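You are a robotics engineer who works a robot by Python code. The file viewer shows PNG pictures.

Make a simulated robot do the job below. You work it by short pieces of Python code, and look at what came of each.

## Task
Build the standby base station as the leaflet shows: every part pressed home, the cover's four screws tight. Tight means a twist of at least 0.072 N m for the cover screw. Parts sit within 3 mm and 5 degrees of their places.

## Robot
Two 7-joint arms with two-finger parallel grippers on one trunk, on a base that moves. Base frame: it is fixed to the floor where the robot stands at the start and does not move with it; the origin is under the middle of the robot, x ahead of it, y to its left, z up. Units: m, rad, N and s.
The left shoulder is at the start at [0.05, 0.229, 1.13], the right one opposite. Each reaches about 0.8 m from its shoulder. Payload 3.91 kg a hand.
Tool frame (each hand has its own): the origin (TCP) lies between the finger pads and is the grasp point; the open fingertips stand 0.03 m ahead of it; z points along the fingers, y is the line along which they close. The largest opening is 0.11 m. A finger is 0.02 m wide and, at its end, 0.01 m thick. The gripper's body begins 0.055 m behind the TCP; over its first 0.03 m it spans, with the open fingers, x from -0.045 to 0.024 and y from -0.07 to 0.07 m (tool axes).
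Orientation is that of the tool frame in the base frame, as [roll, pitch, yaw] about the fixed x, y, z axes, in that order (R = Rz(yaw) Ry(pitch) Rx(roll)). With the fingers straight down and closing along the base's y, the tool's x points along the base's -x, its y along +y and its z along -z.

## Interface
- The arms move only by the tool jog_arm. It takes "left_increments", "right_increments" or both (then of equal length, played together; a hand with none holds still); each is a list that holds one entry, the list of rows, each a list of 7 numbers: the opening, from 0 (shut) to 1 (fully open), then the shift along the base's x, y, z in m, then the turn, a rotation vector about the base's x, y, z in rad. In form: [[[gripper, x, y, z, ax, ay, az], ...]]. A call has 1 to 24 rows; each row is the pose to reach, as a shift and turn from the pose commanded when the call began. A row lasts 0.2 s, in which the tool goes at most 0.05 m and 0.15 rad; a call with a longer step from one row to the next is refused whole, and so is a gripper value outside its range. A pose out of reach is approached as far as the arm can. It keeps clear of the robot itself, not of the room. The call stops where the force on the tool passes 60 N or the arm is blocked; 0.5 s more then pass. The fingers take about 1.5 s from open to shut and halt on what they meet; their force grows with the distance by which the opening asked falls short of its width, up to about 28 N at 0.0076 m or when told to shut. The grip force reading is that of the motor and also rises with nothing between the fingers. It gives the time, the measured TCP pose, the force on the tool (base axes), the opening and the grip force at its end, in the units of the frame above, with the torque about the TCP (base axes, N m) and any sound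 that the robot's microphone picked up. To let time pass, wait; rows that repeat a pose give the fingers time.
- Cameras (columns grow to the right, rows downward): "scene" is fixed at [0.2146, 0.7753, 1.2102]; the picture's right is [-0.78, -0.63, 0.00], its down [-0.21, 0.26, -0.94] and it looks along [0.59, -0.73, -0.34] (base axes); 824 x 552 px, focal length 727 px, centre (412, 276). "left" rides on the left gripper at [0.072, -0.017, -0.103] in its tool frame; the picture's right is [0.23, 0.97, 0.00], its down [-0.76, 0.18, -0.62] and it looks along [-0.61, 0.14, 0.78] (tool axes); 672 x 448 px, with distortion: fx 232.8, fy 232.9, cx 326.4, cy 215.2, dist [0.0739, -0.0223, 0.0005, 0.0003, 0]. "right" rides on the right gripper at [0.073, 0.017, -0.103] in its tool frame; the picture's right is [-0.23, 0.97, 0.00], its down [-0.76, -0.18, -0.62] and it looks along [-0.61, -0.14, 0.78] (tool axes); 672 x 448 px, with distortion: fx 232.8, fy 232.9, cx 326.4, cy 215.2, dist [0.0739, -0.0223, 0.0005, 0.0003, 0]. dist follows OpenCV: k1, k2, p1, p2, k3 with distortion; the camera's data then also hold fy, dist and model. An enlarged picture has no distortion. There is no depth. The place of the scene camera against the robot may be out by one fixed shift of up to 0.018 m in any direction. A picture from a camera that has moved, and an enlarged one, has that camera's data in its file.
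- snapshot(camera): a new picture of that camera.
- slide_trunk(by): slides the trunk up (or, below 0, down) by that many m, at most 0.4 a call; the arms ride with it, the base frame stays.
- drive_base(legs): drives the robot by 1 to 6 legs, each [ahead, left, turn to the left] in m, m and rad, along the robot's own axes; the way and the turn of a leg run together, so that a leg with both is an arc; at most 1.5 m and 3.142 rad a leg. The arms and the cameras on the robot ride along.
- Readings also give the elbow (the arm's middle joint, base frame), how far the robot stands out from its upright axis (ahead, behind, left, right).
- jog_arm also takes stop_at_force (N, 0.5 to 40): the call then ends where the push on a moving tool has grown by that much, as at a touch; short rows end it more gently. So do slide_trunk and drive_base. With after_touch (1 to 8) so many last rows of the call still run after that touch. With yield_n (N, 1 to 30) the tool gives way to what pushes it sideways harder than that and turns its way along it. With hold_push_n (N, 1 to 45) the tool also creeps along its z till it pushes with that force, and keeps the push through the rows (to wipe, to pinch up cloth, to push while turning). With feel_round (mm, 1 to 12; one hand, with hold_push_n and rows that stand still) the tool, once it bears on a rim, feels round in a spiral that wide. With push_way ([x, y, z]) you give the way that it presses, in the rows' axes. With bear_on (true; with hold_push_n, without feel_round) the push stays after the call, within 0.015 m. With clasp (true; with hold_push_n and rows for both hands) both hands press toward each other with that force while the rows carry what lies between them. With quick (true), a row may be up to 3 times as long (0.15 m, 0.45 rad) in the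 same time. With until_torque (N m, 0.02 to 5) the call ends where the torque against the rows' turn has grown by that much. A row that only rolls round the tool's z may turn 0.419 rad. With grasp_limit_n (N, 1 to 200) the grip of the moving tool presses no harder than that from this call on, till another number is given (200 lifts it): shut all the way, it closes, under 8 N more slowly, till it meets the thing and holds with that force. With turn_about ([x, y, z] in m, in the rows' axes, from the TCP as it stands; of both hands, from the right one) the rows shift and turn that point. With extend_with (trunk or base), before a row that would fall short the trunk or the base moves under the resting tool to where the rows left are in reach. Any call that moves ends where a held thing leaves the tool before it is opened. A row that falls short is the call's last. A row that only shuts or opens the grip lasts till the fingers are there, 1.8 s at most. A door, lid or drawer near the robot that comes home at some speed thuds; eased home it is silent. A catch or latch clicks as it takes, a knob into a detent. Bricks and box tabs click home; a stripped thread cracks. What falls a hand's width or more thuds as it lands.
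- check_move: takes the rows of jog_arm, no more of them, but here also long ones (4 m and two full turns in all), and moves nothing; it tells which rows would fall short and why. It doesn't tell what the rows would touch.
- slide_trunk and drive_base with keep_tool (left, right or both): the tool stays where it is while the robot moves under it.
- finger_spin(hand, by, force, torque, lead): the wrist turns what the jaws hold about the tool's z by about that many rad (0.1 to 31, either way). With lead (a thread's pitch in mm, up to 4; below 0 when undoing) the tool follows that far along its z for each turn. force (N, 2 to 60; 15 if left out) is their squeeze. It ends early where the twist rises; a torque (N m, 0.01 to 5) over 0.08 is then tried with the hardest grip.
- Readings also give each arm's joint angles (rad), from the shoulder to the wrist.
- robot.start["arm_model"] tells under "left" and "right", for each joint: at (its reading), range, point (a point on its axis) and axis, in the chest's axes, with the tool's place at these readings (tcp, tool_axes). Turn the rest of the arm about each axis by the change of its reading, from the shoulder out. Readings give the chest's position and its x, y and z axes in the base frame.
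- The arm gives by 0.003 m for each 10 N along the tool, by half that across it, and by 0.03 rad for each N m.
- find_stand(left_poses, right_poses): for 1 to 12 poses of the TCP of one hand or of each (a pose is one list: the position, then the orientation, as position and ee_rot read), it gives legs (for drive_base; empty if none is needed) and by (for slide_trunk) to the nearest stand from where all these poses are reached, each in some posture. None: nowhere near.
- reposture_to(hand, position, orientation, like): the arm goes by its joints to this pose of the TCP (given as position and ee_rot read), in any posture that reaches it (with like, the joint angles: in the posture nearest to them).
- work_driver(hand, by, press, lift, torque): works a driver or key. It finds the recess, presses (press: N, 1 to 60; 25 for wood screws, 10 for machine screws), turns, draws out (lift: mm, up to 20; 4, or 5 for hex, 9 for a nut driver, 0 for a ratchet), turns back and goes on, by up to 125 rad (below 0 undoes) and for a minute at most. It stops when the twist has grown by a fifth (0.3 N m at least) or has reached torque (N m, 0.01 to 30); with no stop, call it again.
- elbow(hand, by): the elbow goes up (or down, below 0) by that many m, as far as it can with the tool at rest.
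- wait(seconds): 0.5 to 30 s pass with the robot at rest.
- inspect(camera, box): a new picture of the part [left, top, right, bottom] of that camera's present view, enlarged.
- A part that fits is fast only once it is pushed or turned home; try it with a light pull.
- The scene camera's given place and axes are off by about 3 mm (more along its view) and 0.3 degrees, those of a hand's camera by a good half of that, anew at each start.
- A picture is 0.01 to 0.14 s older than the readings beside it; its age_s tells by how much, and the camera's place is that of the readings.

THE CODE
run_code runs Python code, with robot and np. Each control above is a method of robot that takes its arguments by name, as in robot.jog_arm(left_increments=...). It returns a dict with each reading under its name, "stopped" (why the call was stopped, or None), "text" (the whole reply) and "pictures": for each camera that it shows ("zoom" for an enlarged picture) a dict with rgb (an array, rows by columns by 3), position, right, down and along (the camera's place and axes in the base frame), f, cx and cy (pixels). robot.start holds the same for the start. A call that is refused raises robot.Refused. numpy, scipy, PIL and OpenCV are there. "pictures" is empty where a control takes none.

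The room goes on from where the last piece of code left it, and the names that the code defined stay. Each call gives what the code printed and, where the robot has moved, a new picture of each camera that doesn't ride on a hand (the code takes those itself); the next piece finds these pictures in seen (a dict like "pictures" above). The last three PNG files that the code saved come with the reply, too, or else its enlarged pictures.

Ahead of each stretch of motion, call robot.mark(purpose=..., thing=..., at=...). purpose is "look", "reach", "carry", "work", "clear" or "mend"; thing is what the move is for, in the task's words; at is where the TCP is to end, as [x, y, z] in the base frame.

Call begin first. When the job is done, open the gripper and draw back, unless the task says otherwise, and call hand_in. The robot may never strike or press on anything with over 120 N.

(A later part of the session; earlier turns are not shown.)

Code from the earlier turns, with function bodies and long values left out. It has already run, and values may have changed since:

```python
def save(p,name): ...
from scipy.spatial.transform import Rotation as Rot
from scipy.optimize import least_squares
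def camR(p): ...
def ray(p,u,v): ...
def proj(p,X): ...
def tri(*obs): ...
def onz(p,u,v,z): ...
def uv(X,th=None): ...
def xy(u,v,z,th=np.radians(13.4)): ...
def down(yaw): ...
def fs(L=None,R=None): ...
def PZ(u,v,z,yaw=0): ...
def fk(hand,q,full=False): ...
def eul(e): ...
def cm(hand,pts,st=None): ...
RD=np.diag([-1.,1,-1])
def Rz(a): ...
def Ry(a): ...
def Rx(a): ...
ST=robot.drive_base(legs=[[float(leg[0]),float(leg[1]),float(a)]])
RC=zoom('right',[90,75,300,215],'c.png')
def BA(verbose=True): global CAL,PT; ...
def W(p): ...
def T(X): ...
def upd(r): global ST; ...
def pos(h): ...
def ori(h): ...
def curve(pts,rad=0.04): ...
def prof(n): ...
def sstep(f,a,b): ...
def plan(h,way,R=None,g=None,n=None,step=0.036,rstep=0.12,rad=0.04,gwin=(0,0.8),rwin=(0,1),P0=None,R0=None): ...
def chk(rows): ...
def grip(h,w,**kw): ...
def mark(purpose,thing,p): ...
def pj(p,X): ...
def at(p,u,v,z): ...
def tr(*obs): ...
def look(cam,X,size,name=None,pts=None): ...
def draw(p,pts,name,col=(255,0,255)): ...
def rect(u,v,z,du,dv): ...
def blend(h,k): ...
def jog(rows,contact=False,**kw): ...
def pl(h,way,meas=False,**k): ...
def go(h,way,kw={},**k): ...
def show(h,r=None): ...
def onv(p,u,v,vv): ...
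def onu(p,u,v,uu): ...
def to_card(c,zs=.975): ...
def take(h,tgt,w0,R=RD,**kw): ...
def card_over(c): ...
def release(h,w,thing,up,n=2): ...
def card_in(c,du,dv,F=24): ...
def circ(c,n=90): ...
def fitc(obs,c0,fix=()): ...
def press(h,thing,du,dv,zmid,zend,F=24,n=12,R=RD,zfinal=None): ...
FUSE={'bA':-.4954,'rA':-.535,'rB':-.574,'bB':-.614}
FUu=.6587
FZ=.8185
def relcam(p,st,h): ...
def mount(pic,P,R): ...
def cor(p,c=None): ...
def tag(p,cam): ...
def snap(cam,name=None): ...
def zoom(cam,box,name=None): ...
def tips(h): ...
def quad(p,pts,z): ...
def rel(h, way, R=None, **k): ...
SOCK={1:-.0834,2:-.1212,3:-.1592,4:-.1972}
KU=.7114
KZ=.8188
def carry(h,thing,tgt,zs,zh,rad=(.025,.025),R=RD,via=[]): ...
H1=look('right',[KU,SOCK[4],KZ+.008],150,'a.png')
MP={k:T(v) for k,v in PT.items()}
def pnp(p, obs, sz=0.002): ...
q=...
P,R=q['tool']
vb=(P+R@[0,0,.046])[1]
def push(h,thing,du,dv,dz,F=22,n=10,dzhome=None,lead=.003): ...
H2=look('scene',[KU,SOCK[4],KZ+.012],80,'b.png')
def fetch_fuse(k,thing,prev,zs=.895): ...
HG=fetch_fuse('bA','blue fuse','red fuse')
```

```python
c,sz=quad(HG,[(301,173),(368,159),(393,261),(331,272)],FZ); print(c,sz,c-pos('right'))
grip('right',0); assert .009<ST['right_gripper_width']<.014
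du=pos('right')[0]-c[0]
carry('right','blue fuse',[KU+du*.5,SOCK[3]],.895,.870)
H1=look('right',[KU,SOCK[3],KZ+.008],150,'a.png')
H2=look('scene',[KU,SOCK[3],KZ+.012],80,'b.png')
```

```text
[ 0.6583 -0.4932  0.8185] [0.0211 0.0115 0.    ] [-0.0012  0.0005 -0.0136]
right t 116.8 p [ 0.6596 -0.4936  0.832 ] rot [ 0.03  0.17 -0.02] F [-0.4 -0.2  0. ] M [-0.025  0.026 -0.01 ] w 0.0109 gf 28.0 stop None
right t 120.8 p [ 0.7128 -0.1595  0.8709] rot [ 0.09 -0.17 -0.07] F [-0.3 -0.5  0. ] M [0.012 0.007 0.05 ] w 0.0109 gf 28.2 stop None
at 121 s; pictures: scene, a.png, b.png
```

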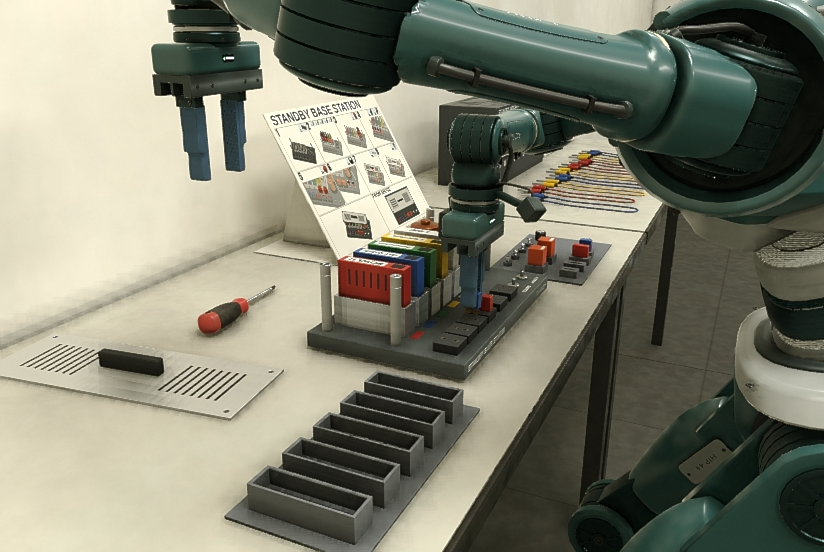

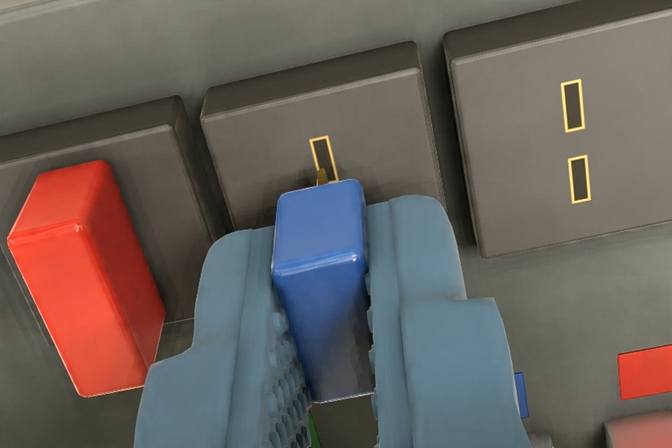

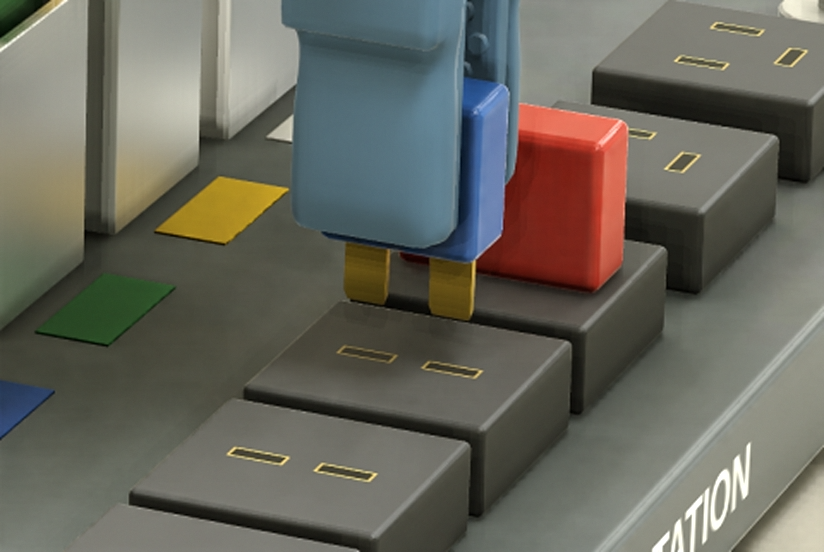

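```python
def fuse_off(H1,H2,obs,bl,sl):
    q=pnp(H1,obs); P,R=q['tool']; vb=(P+R@[0,0,.046])[1]
    b=np.mean([onv(H2,*x,vb) for x in bl],0); s=np.mean([at(H2,*x,KZ) for x in sl],0)
    print('blade',b,'slot',s); return s-b
d=fuse_off(H1,H2,[('f2n',(573,106)),('f2f',(579.5,179.5)),(MP['f3n']+[-.0038,0,0],(318.5,137.5))],[(451,319),(366,303)],[(452,370),(367,354)]); print(d)
if np.abs(d[:2]).max()<.002:
    push('right','blue fuse',d[0],d[1],.031,dzhome=.017)
    H2=look('scene',[KU,SOCK[3],KZ+.012],80,'b.png')
```

```text
pnp shift [0.1857 0.4239 0.2305] [ 0.0035 -0.0041  0.0061] res [-0.5 -0.2  0.6  0.2  0.  -0. ]
blade [ 0.7115 -0.159   0.826 ] slot [ 0.7111 -0.1591  0.8188]
[-0.0004 -0.0001 -0.0072]
right t 123.2 p [ 0.7135 -0.1587  0.8538] rot [ 0.09 -0.17  0.04] F [ 0.4 -1.1  1.5] M [0.   0.   0.02] w 0.0109 gf 28.4 stop stopped in row 10 (right hand): the force on the tool changed by as much as was asked; the commanded pose now lies on the row's line, as far along as the tool got
    heard: snap | stopped in row 10 (right hand): the force on the tool changed by as much as was asked; the commanded pose now lies on the row's line, as far along as the tool got
went [ 0.0006  0.0009 -0.0171]
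at 123 s; pictures: scene, b.png
```

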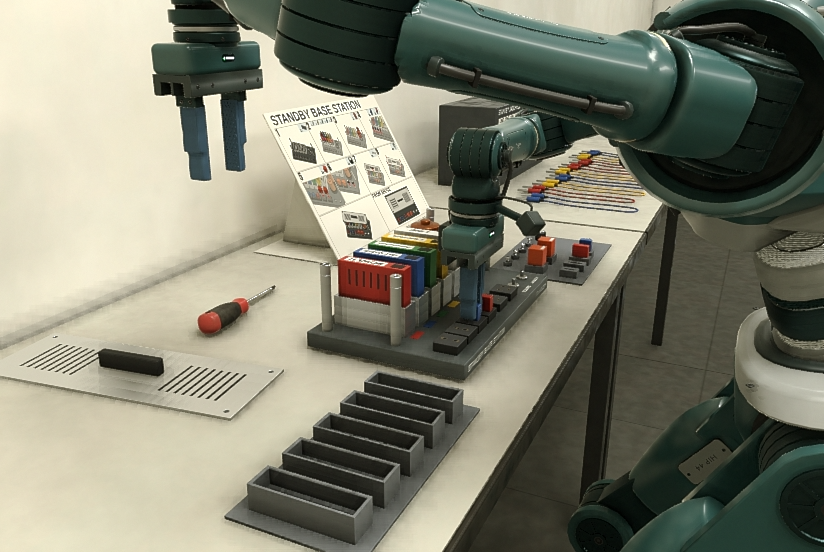

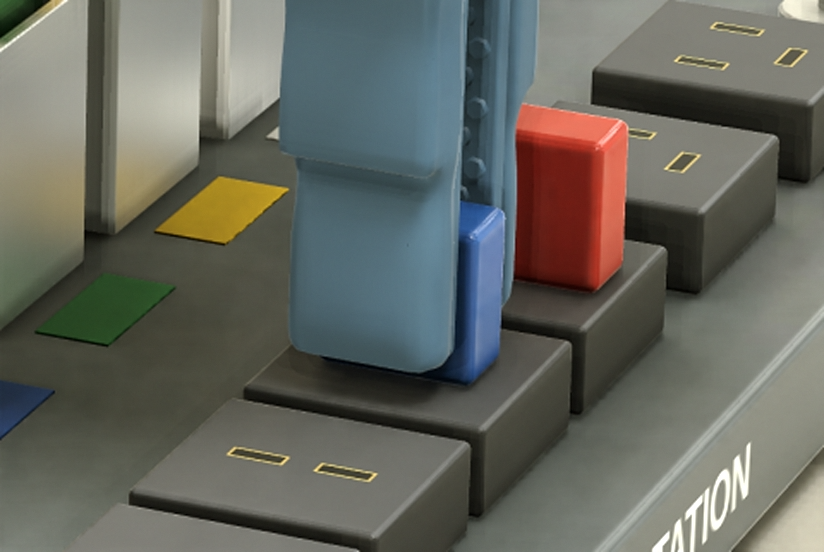

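```python
FUSE['bB']=-.6135; FUSE['rB']=-.5737
HG=fetch_fuse('bB','second blue fuse','blue fuse')
HK=look('right',[.67,-.678,.80],160,'a.png')
```

```text
right t 124.0 p [ 0.7128 -0.1601  0.8518] rot [ 0.09 -0.17 -0.07] F [-0.5 -0.2  0.3] M [-0.036 -0.022 -0.01 ] w 0.0218 gf 0.0 stop None
right t 129.0 p [ 0.658  -0.6127  0.8333] rot [-0.09  0.29  0.04] F [ 0.6  0.5 -0.2] M [0.   0.   0.01] w 0.0239 gf 0.0 stop None
at 129 s; pictures: scene, c.png, a.png
```

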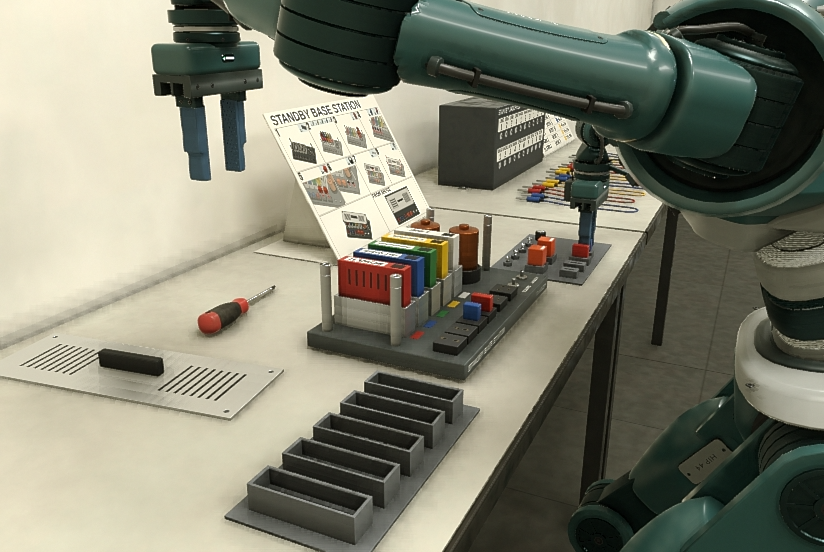

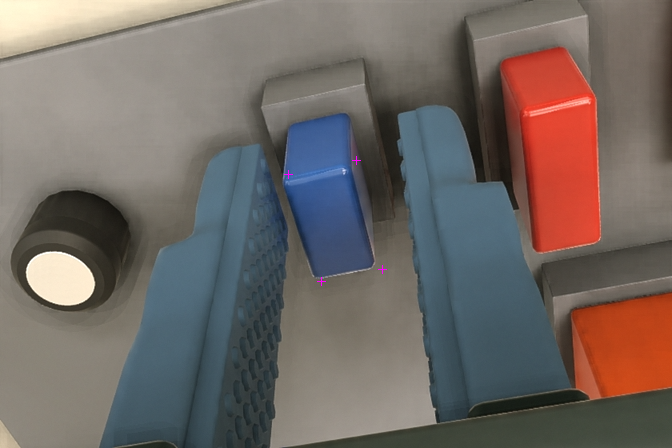

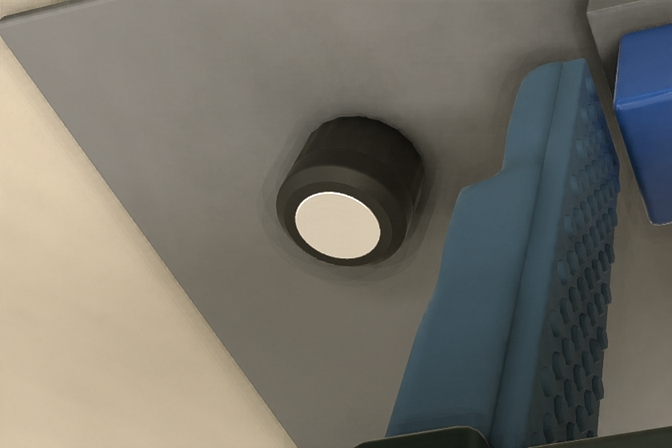

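```python
def shut(h,du,dv,w0,dz=0,**kw):
    d=[float(x) for x in W([du,dv,dz])]+[0,0,0]
    return jog({h:[[float(w0/.11)]+d,[0]+d]},**kw)
c,sz=quad(HG,[(283,181),(350,167),(375,267),(313,278)],FZ); e=c-pos('right'); print(c,sz,e)
print('knobN',tr((HK,338,225),(RC,120,229)),at(HK,338,225,.801))
shut('right',0,e[1],.019); assert .009<ST['right_gripper_width']<.014
carry('right','second blue fuse',[KU-e[0]*.5,SOCK[2]],.895,.871)
H1=look('right',[KU,SOCK[2],KZ+.008],150,'a.png')
H2=look('scene',[KU,SOCK[2],KZ+.012],80,'b.png')
```

```text
[ 0.6588 -0.6147  0.8185] [0.0211 0.0116 0.    ] [ 0.0008 -0.0021 -0.0148]
knobN (array([ 0.6692, -0.6755,  0.8031]), array([0.0004, 0.0004])) [ 0.6701 -0.6764  0.801 ]
right t 129.7 p [ 0.6584 -0.6146  0.8328] rot [-0.09  0.29  0.04] F [-1.5  0.2  0. ] M [ 0.007 -0.012  0.01 ] w 0.0109 gf 27.2 stop None
right t 135.0 p [ 0.7106 -0.121   0.8709] rot [-0.02 -0.11  0.1 ] F [-0.9 -1.  -0.3] M [-0.002 -0.01  -0.02 ] w 0.0109 gf 28.5 stop None
at 135 s; pictures: scene, a.png, b.png
```

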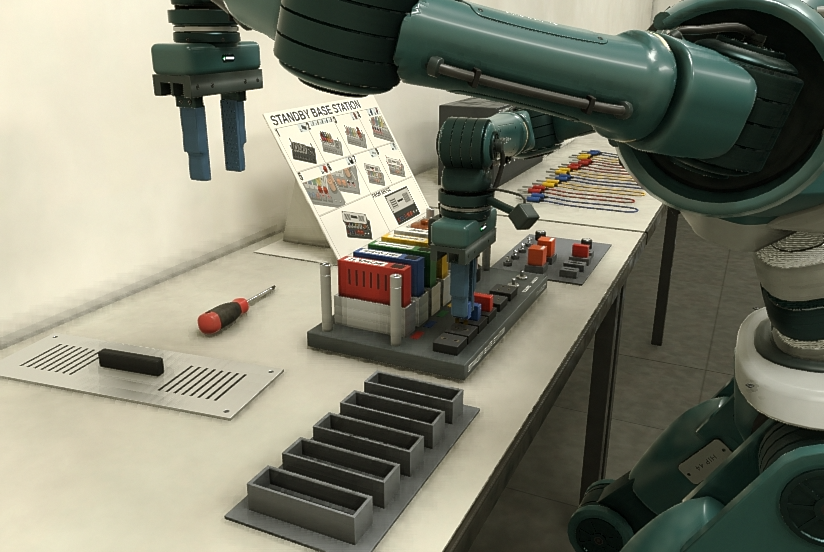

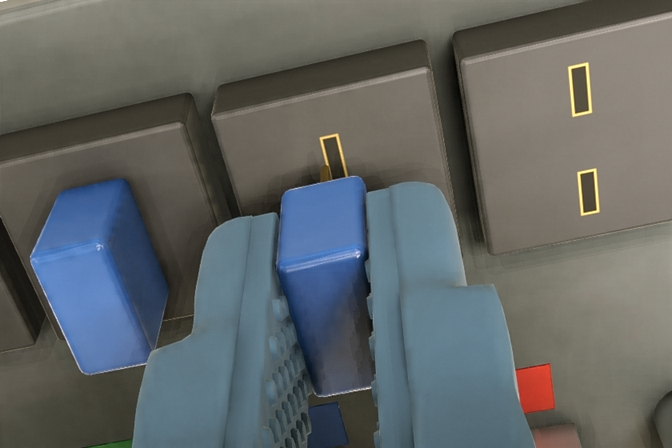

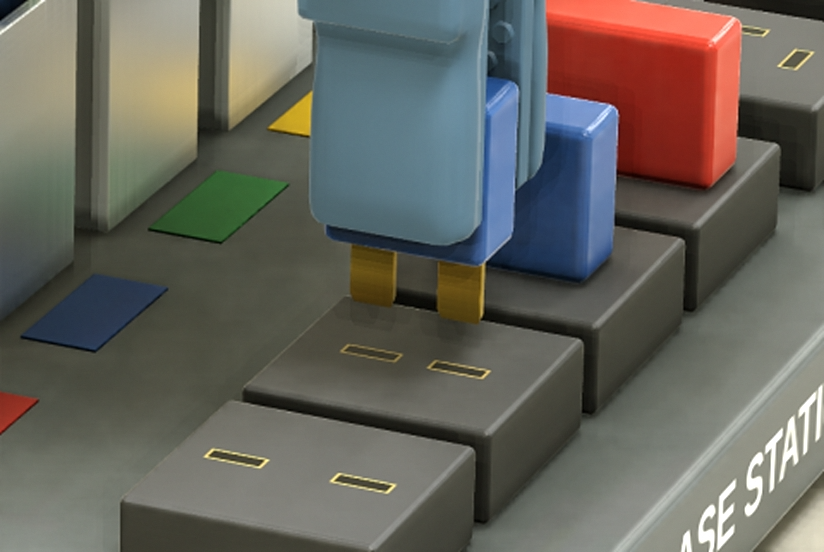

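```python
d=fuse_off(H1,H2,[('f1n',(580,90)),('f1f',(588.5,191.5)),(MP['f2n']+[-.0038,0,0],(329.5,136))],[(460,321),(373,305)],[(459,370),(371,353)]); print(d)
if np.abs(d[:2]).max()<.002:
    push('right','second blue fuse',d[0],d[1],.031,dzhome=.017)
    H2=look('scene',[KU,SOCK[2],KZ+.012],80,'b.png')
```

```text
pnp shift [ 0.2814 -1.2536  0.5482] [ 0.0165 -0.0087 -0.0481] res [ 0.1  0.  -0.2  0.8 -0.  -0.7]
blade [ 0.7116 -0.1222  0.825 ] slot [ 0.7112 -0.1211  0.8188]
[-0.0004  0.0011 -0.0062]
right t 137.3 p [ 0.7102 -0.1204  0.8546] rot [-0.49  0.   -0.13] F [-2.8 -2.3  1.8] M [-0.086  0.113 -0.01 ] w 0.0109 gf 28.0 stop stopped in row 9 (right hand): the force on the tool changed by as much as was asked; the commanded pose now lies on the row's line, as far along as the tool got
    heard: snap | stopped in row 9 (right hand): the force on the tool changed by as much as was asked; the commanded pose now lies on the row's line, as far along as the tool got
went [-0.0004  0.0006 -0.0163]
at 137 s; pictures: scene, b.png
```

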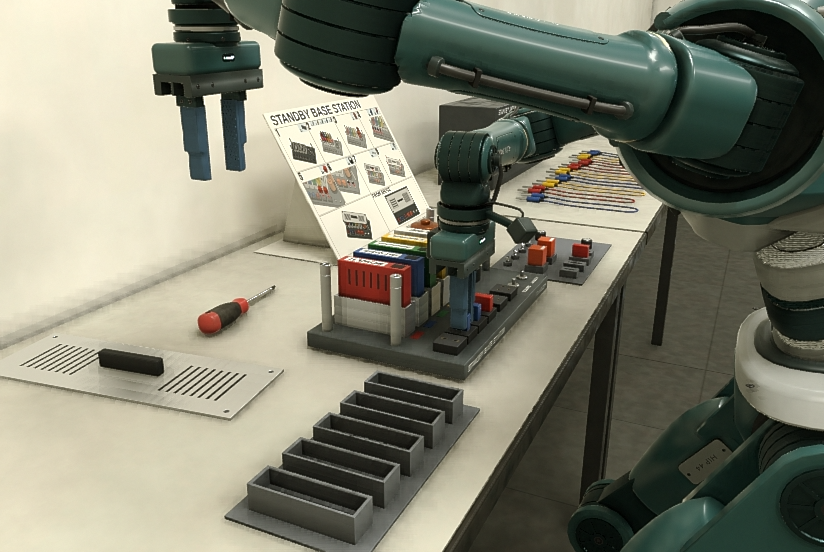

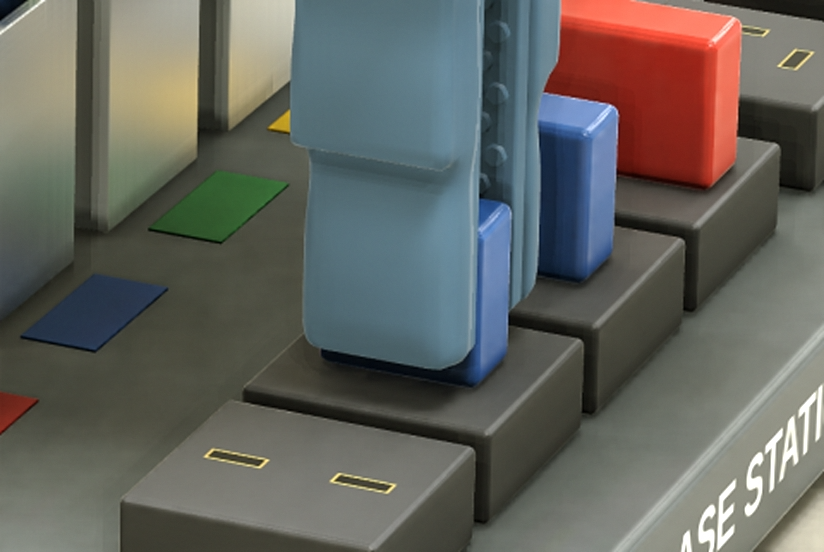

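```python
FUSE['rB']=-.5745
HG=fetch_fuse('rB','second red fuse','second blue fuse')
```

```text
right t 137.9 p [ 0.711  -0.1171  0.854 ] rot [ 0.09 -0.06  0.04] F [-0.9 -0.3  0.1] M [-0.005 -0.019  0.03 ] w 0.022 gf 0.1 stop None
right t 142.9 p [ 0.6561 -0.5766  0.8321] rot [ 0.09 -0.17  0.16] F [ 0.3 -0.1 -0.2] M [-0.022 -0.005  0.01 ] w 0.024 gf 0.1 stop None
at 143 s; pictures: scene, c.png
```

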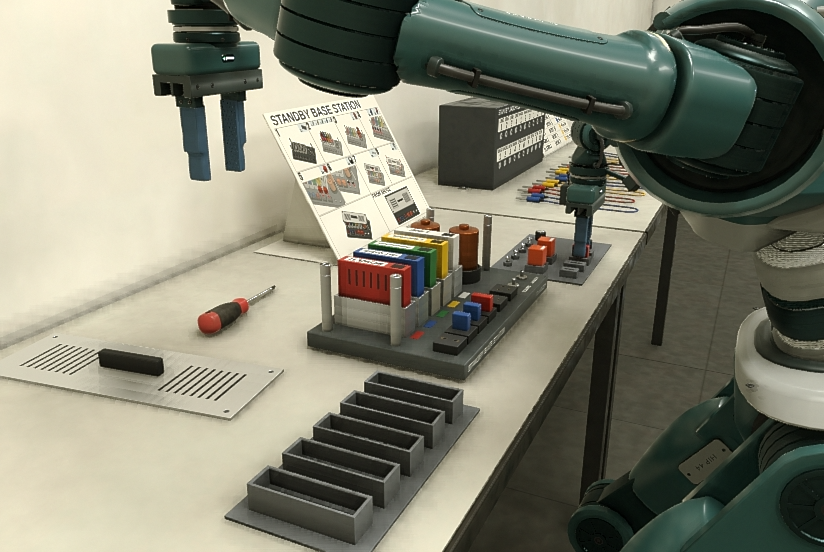

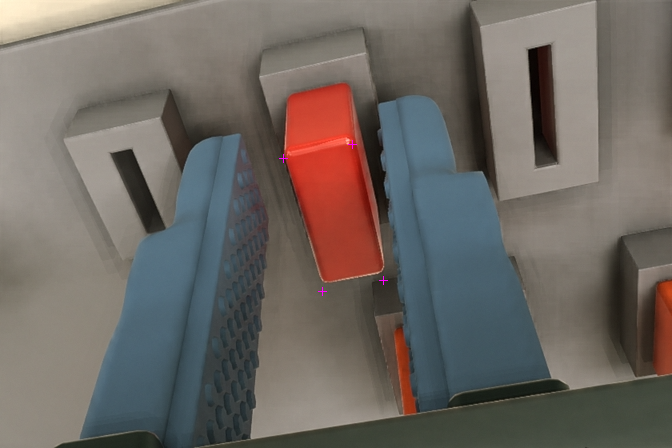

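```python
c,sz=quad(HG,[(286,156),(356,142),(384,272),(324,284)],FZ); e=c-pos('right'); print(c,sz,e)
shut('right',e[0],e[1],.019); assert .009<ST['right_gripper_width']<.014
carry('right','second red fuse',[KU,SOCK[1]],.895,.871)
H1=look('right',[KU,SOCK[1],KZ+.008],150,'a.png')
H2=look('scene',[KU,SOCK[1],KZ+.012],80,'b.png')
```

```text
[ 0.6578 -0.5739  0.8185] [0.0276 0.0117 0.    ] [ 0.0016  0.0027 -0.0136]
right t 143.6 p [ 0.6599 -0.5738  0.831 ] rot [-0.15  0.34  0.1 ] F [-1.7  0.8 -0.3] M [-0.01   0.044  0.   ] w 0.0107 gf 27.6 stop None
right t 148.8 p [ 0.712  -0.0847  0.8718] rot [ 0.02 -0.23  0.1 ] F [-0.9 -0.3  0.5] M [-0.015  0.024  0.01 ] w 0.0107 gf 27.3 stop None
at 149 s; pictures: scene, a.png, b.png
```

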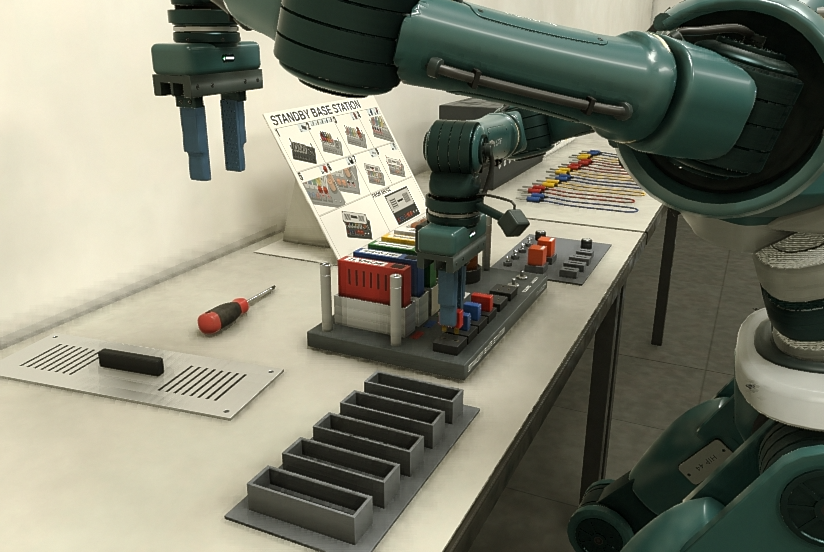

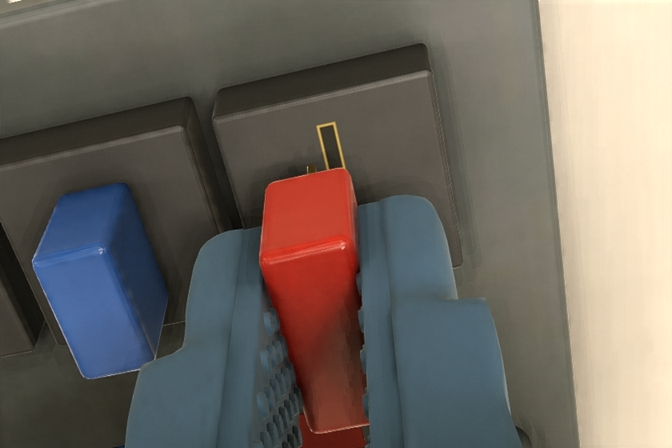

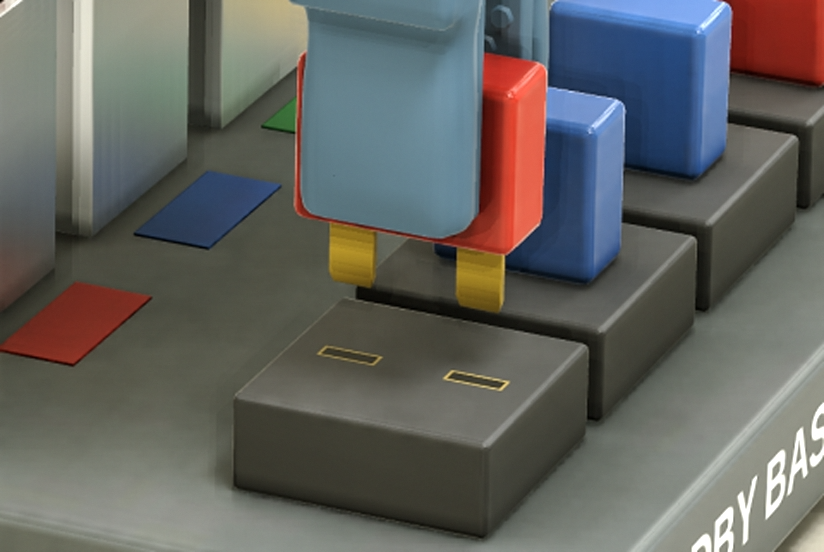

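```python
d=fuse_off(H1,H2,[(MP['f1n']+[-.0038,0,0],(326,124))],[(480,310),(352,285)],[(476,381),(350,356)]); print(d)
if np.abs(d[:2]).max()<.003:
    push('right','second red fuse',d[0],d[1],.033,dzhome=.018)
    H2=look('scene',[KU,SOCK[1],KZ+.012],80,'b.png')
```

```text
pnp shift [ 0.0212 -1.2797  0.0531] [-0.0038  0.      0.0009] res [-0.  0.]
blade [ 0.7123 -0.086   0.827 ] slot [ 0.7112 -0.083   0.8188]
[-0.001   0.003  -0.0082]
right t 151.2 p [ 0.7114 -0.082   0.8536] rot [-0.38 -0.06  0.1 ] F [-1.8 -2.3  2.7] M [-0.025  0.109 -0.06 ] w 0.0107 gf 28.0 stop stopped in row 9 (right hand): the force on the tool changed by as much as was asked; the commanded pose now lies on the row's line, as far along as the tool got
    heard: snap | stopped in row 9 (right hand): the force on the tool changed by as much as was asked; the commanded pose now lies on the row's line, as far along as the tool got
went [-0.0006  0.0027 -0.0182]
at 151 s; pictures: scene, b.png
```

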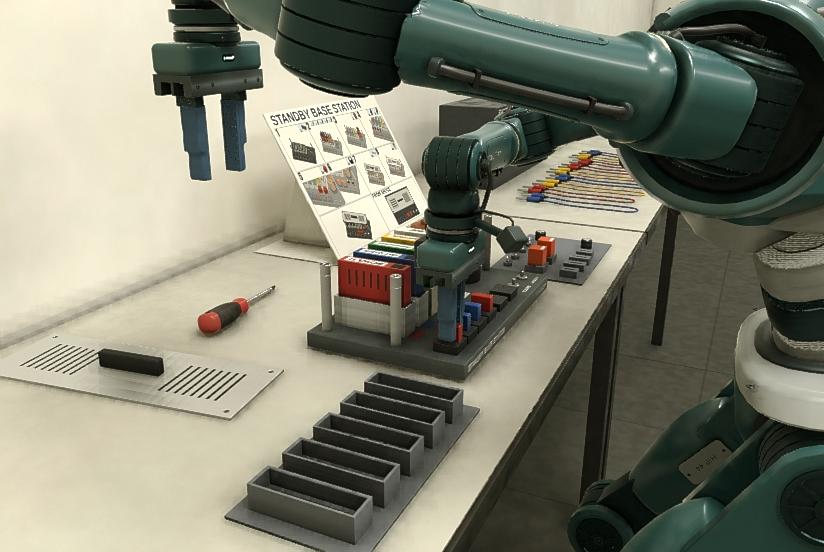

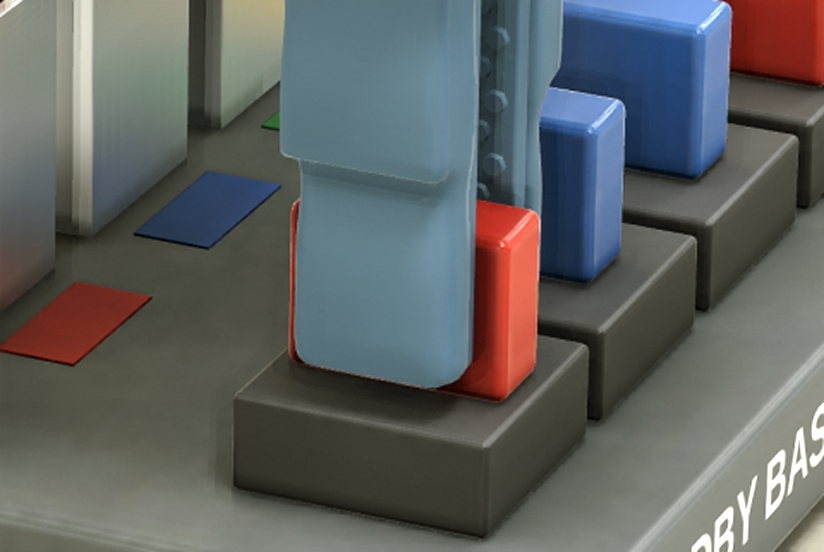

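```python
REL={1:(.7184,-.4988),2:(.7184,-.5572)}; RZ=.8267
def fetch_relay(k,thing,prev,w,zs=.90):
    release('right',w,prev,zs)
    p=pos('right'); mark('reach',thing,[*REL[k],.8355])
    go('right',[[p[0],p[1],zs],[*REL[k],zs],[*REL[k],.8355]],R=RD,g=.042/.11,gwin=(.25,.7),rad=[.02,.03],step=.03)
    return look('right',[*REL[k],RZ],220,'c.png',pts=rect(*REL[k],RZ,.027,.026))
HG=fetch_relay(1,'orange relay','second red fuse',.022)
```

```text
right t 152.2 p [ 0.7113 -0.0821  0.8537] rot [-0.32 -0.06  0.1 ] F [ 0.7 -0.4  0.2] M [0.012 0.007 0.   ] w 0.0219 gf 0.1 stop None
right t 157.0 p [ 0.7186 -0.4974  0.8349] rot [ 0.09 -0.11 -0.07] F [0.7 0.3 0.5] M [-0.027  0.017 -0.02 ] w 0.0423 gf 0.0 stop None
at 157 s; pictures: scene, c.png
```

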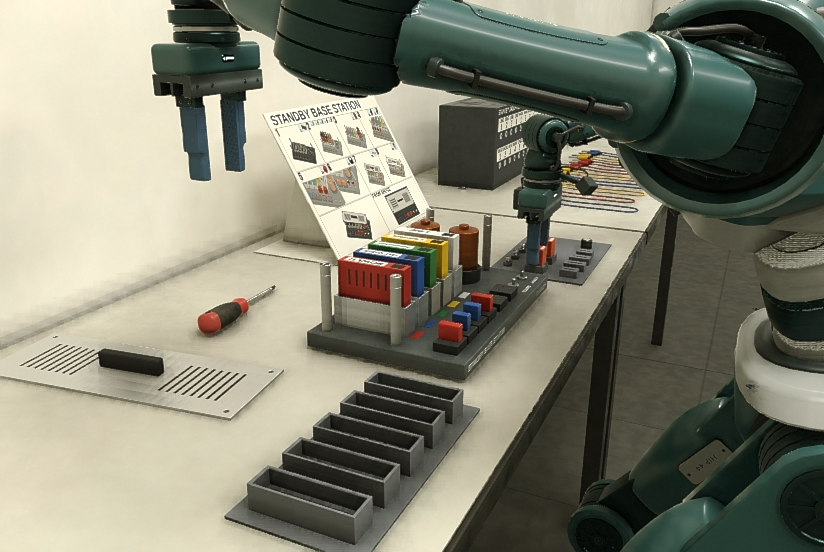

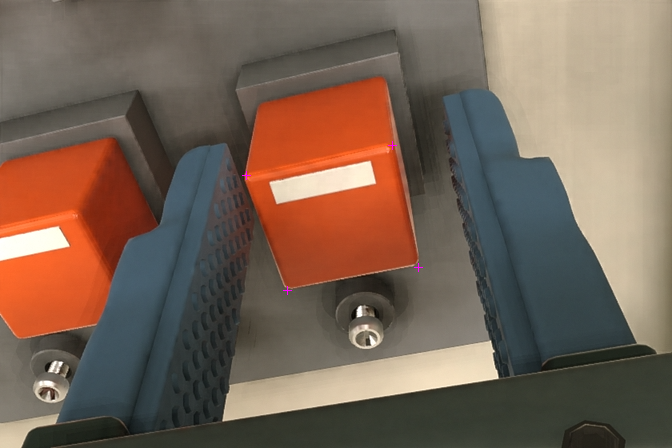

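```python
HS=look('right',[.7734,-.5042,.795],60,'c.png')
shut('right',0,-.0014,.034); assert .023<ST['right_gripper_width']<.03
RSOCK={1:-.2452,2:-.2933}
carry('right','orange relay',[KU,RSOCK[2]],.905,.876)
H1=look('right',[KU,RSOCK[2],KZ+.008],170,'a.png')
H2=look('scene',[KU,RSOCK[2],KZ+.012],70,'b.png')
```

```text
right t 157.7 p [ 0.7178 -0.4994  0.8343] rot [ 0.09 -0.11 -0.07] F [ 0.4 -0.5  0. ] M [-0.014 -0.017 -0.03 ] w 0.0258 gf 28.3 stop None
right t 160.5 p [ 0.7128 -0.2908  0.8761] rot [ 0.09 -0.11 -0.07] F [-0.2  0.7 -0.5] M [ 0.019 -0.005 -0.01 ] w 0.0258 gf 27.5 stop None
at 161 s; pictures: scene, c.png, a.png, b.png
```

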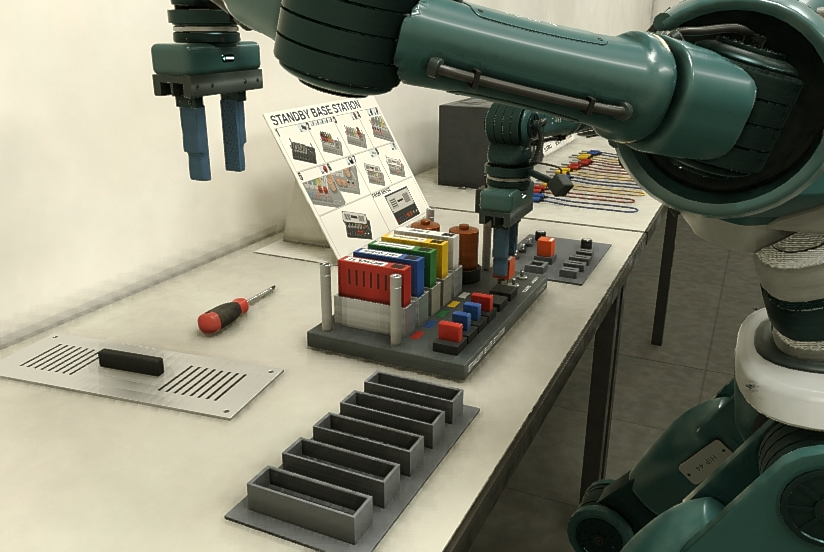

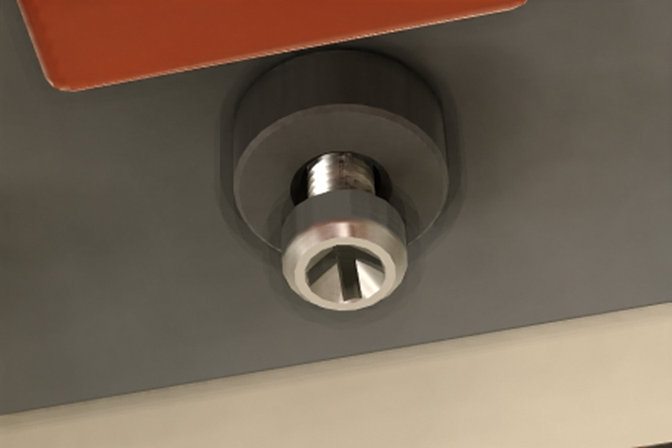

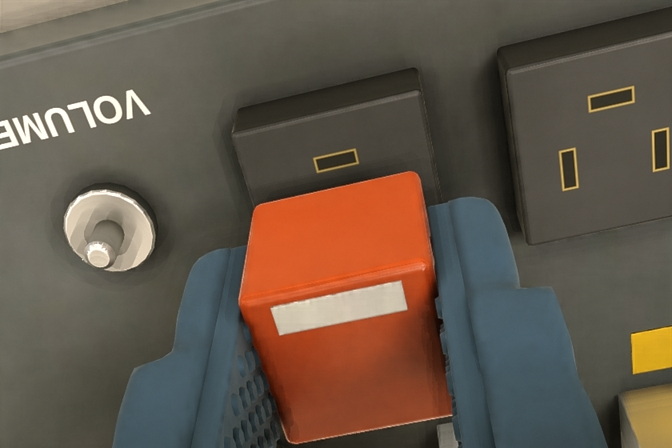

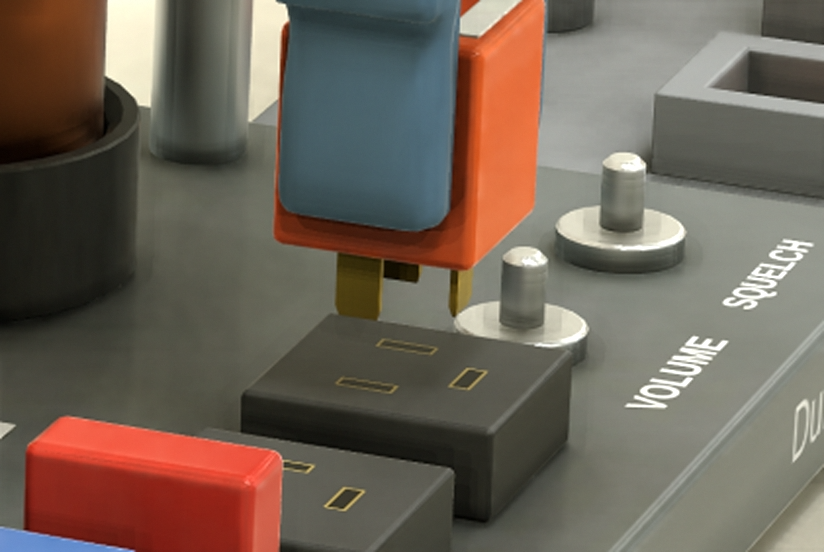

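```python
def relay_off(H1,H2,obs,bp,sp,bt=None,st=None):
    q=pnp(H1,obs); P,R=q['tool']; vb=(P+R@[0,0,.05])[1]
    b=onv(H2,*bp,vb+.008); s=at(H2,*sp,KZ); print('pin',b,'slot',s); d=s-b
    if bt: b=onv(H2,*bt,vb); s=at(H2,*st,KZ); print('pin',b,'slot',s); d=(d+s-b)/2
    return d
d=relay_off(H1,H2,[('r2n',(336,161)),('r1n',(611,99)),('r1-',(569,170)),('vol',(98,256))],(358,318),(367,385),(460,310),(468,379)); print(d)
if np.abs(d[:2]).max()<.003:
    push('right','orange relay',d[0],d[1],.033,dzhome=.018)
    H2=look('scene',[KU,RSOCK[2],KZ+.012],70,'b.png')
```

```text
pnp shift [-0.5073 -1.6701 -0.7466] [-0.0039 -0.0001  0.0057] res [-0.4 -0.7 -0.4  0.5  0.4 -0.2  0.2  0.3]
pin [ 0.7153 -0.2844  0.8279] slot [ 0.7138 -0.285   0.8188]
pin [ 0.7043 -0.2924  0.8282] slot [ 0.7029 -0.2929  0.8188]
[-0.0014 -0.0006 -0.0093]
right t 163.0 p [ 0.7105 -0.2931  0.8565] rot [ 0.09 -0.23  0.04] F [0.5 0.3 1.8] M [-0.026 -0.025  0.04 ] w 0.0258 gf 28.1 stop stopped in row 10 (right hand): the force on the tool changed by as much as was asked; the commanded pose now lies on the row's line, as far along as the tool got
    heard: snap | stopped in row 10 (right hand): the force on the tool changed by as much as was asked; the commanded pose now lies on the row's line, as far along as the tool got
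went [-0.0023 -0.0023 -0.0196]
at 163 s; pictures: scene, b.png
```

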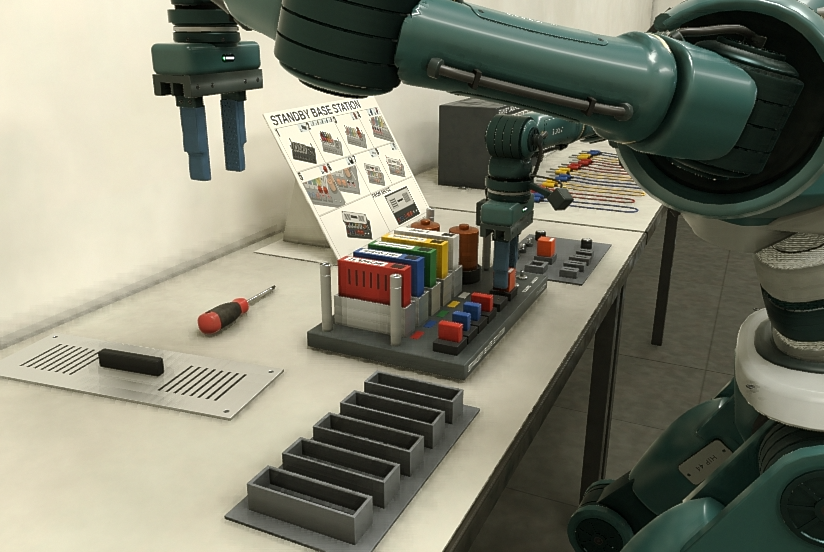

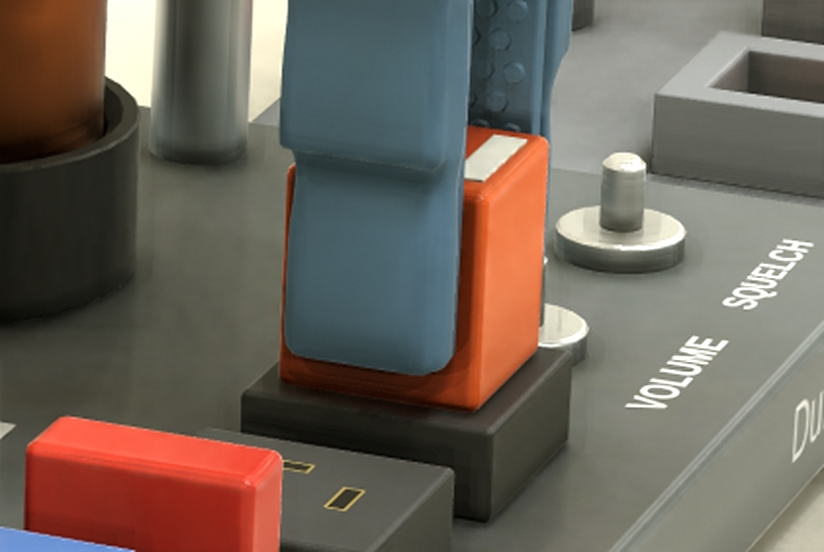

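```python
HG=fetch_relay(2,'second orange relay','orange relay',.035,zs=.905)
HK2=look('right',[.7676,-.6946,.80],120,'a.png')
HS2=look('right',[.7736,-.595,.795],170,'b.png')
```

```text
right t 163.6 p [ 0.7087 -0.2927  0.8568] rot [ 0.09 -0.11  0.04] F [-0.2 -0.9  0.2] M [-0.005 -0.019 -0.01 ] w 0.0347 gf 0.0 stop None
right t 167.2 p [ 0.7202 -0.5605  0.8342] rot [0.26 0.06 0.1 ] F [-0.3  0.4  0.3] M [-0.01   0.002 -0.04 ] w 0.0415 gf 0.1 stop None
at 167 s; pictures: scene, c.png, a.png, b.png
```

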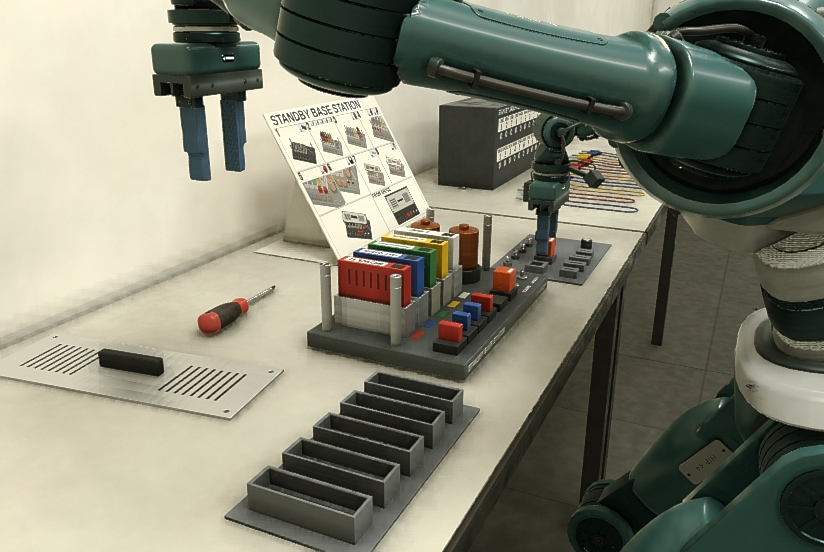

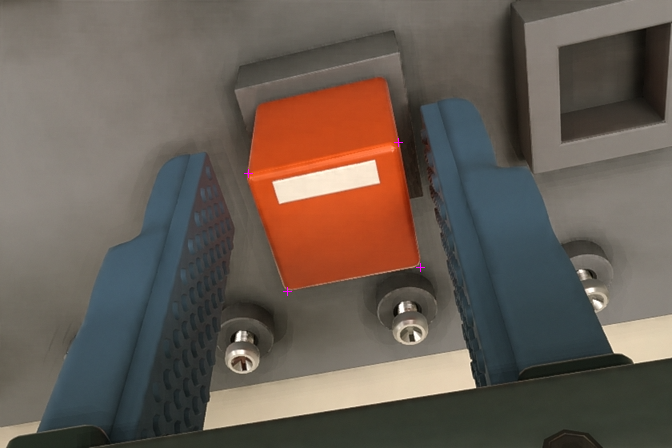

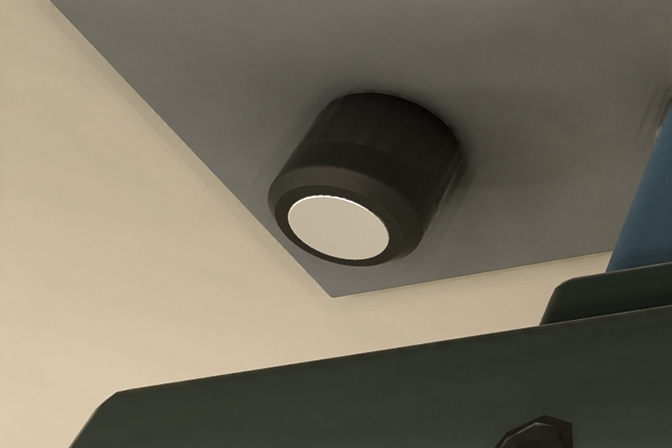

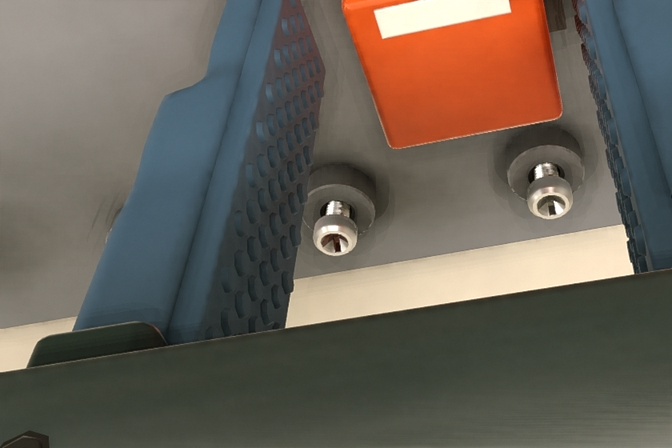

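```python
e=np.array([*REL[2],0])-pos('right')
shut('right',e[0]*.8,e[1],.036); assert .023<ST['right_gripper_width']<.03
carry('right','second orange relay',[KU,RSOCK[1]],.918,.876)
H1=look('right',[KU,RSOCK[1],KZ+.008],170,'a.png')
H2=look('scene',[KU,RSOCK[1],KZ+.012],70,'b.png')
```

```text
right t 167.8 p [ 0.7175 -0.5555  0.8337] rot [0.26 0.06 0.1 ] F [1.  0.1 0.4] M [ 0.029 -0.007 -0.01 ] w 0.0257 gf 28.6 stop None
right t 171.9 p [ 0.7102 -0.2433  0.8755] rot [ 0.09  0.06 -0.02] F [1.  0.6 1. ] M [0.005 0.019 0.   ] w 0.0257 gf 28.0 stop None
at 172 s; pictures: scene, a.png, b.png
```

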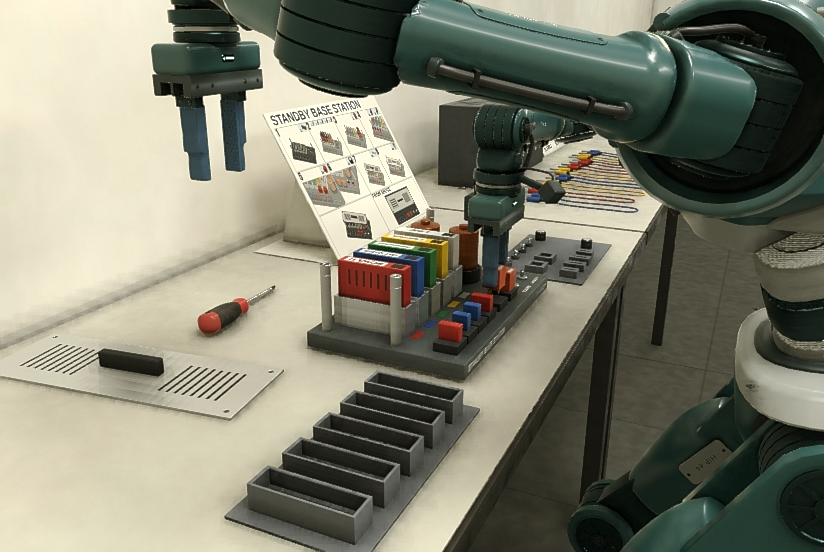

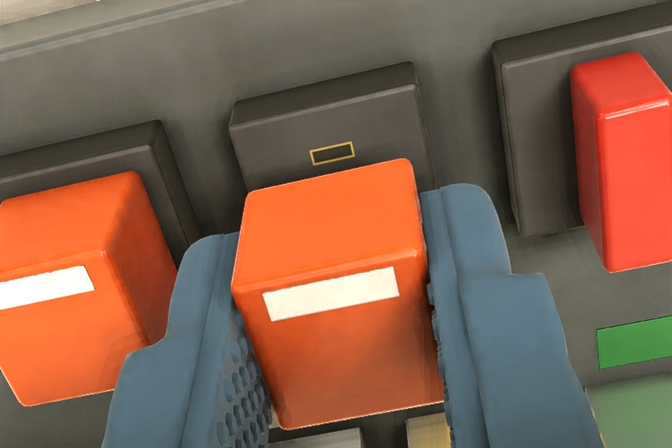

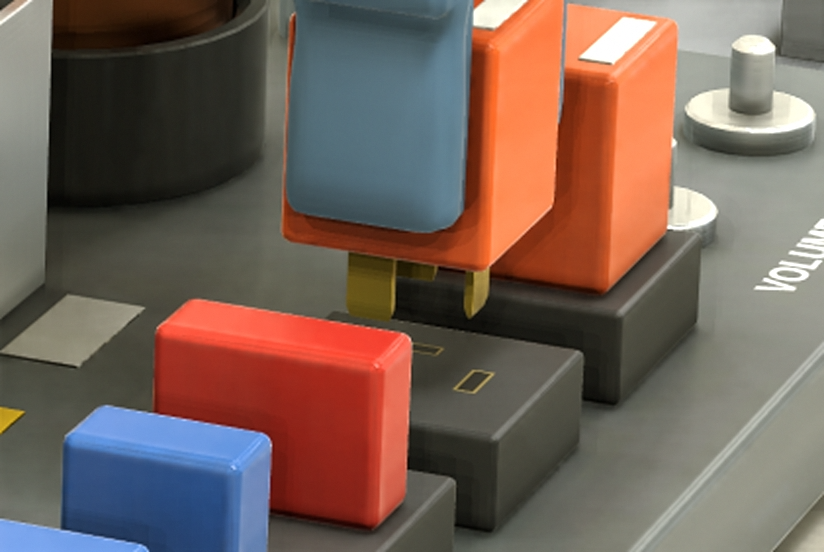

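```python
s=pj(H2,MP['r1+']+[-.0004,.0003,0])
d=relay_off(H1,H2,[('r1n',(332.5,154))],(370,319),tuple(s),(476,312),(474,382)); print(d)
if np.abs(d[:2]).max()<.003:
    push('right','second orange relay',d[0],d[1],.033,dzhome=.018)
    H2=look('scene',[KU,RSOCK[1],KZ+.012],70,'b.png')
```

```text
pnp shift [ 0.7517 -1.6366  0.2145] [-0.0054 -0.0022  0.0007] res [-0.1  0.1]
pin [ 0.7141 -0.2369  0.828 ] slot [ 0.7137 -0.2366  0.8188]
pin [ 0.7031 -0.2449  0.828 ] slot [ 0.7029 -0.2448  0.8188]
[-0.0003  0.0002 -0.0092]
right t 174.3 p [ 0.7102 -0.2452  0.8567] rot [0.09 0.06 0.1 ] F [ 0.8 -0.2  1.1] M [-0.022 -0.005  0.04 ] w 0.0257 gf 27.8 stop stopped in row 10 (right hand): the force on the tool changed by as much as was asked; the commanded pose now lies on the row's line, as far along as the tool got
    heard: snap | stopped in row 10 (right hand): the force on the tool changed by as much as was asked; the commanded pose now lies on the row's line, as far along as the tool got
went [-0.     -0.0018 -0.0188]
at 174 s; pictures: scene, b.png
```

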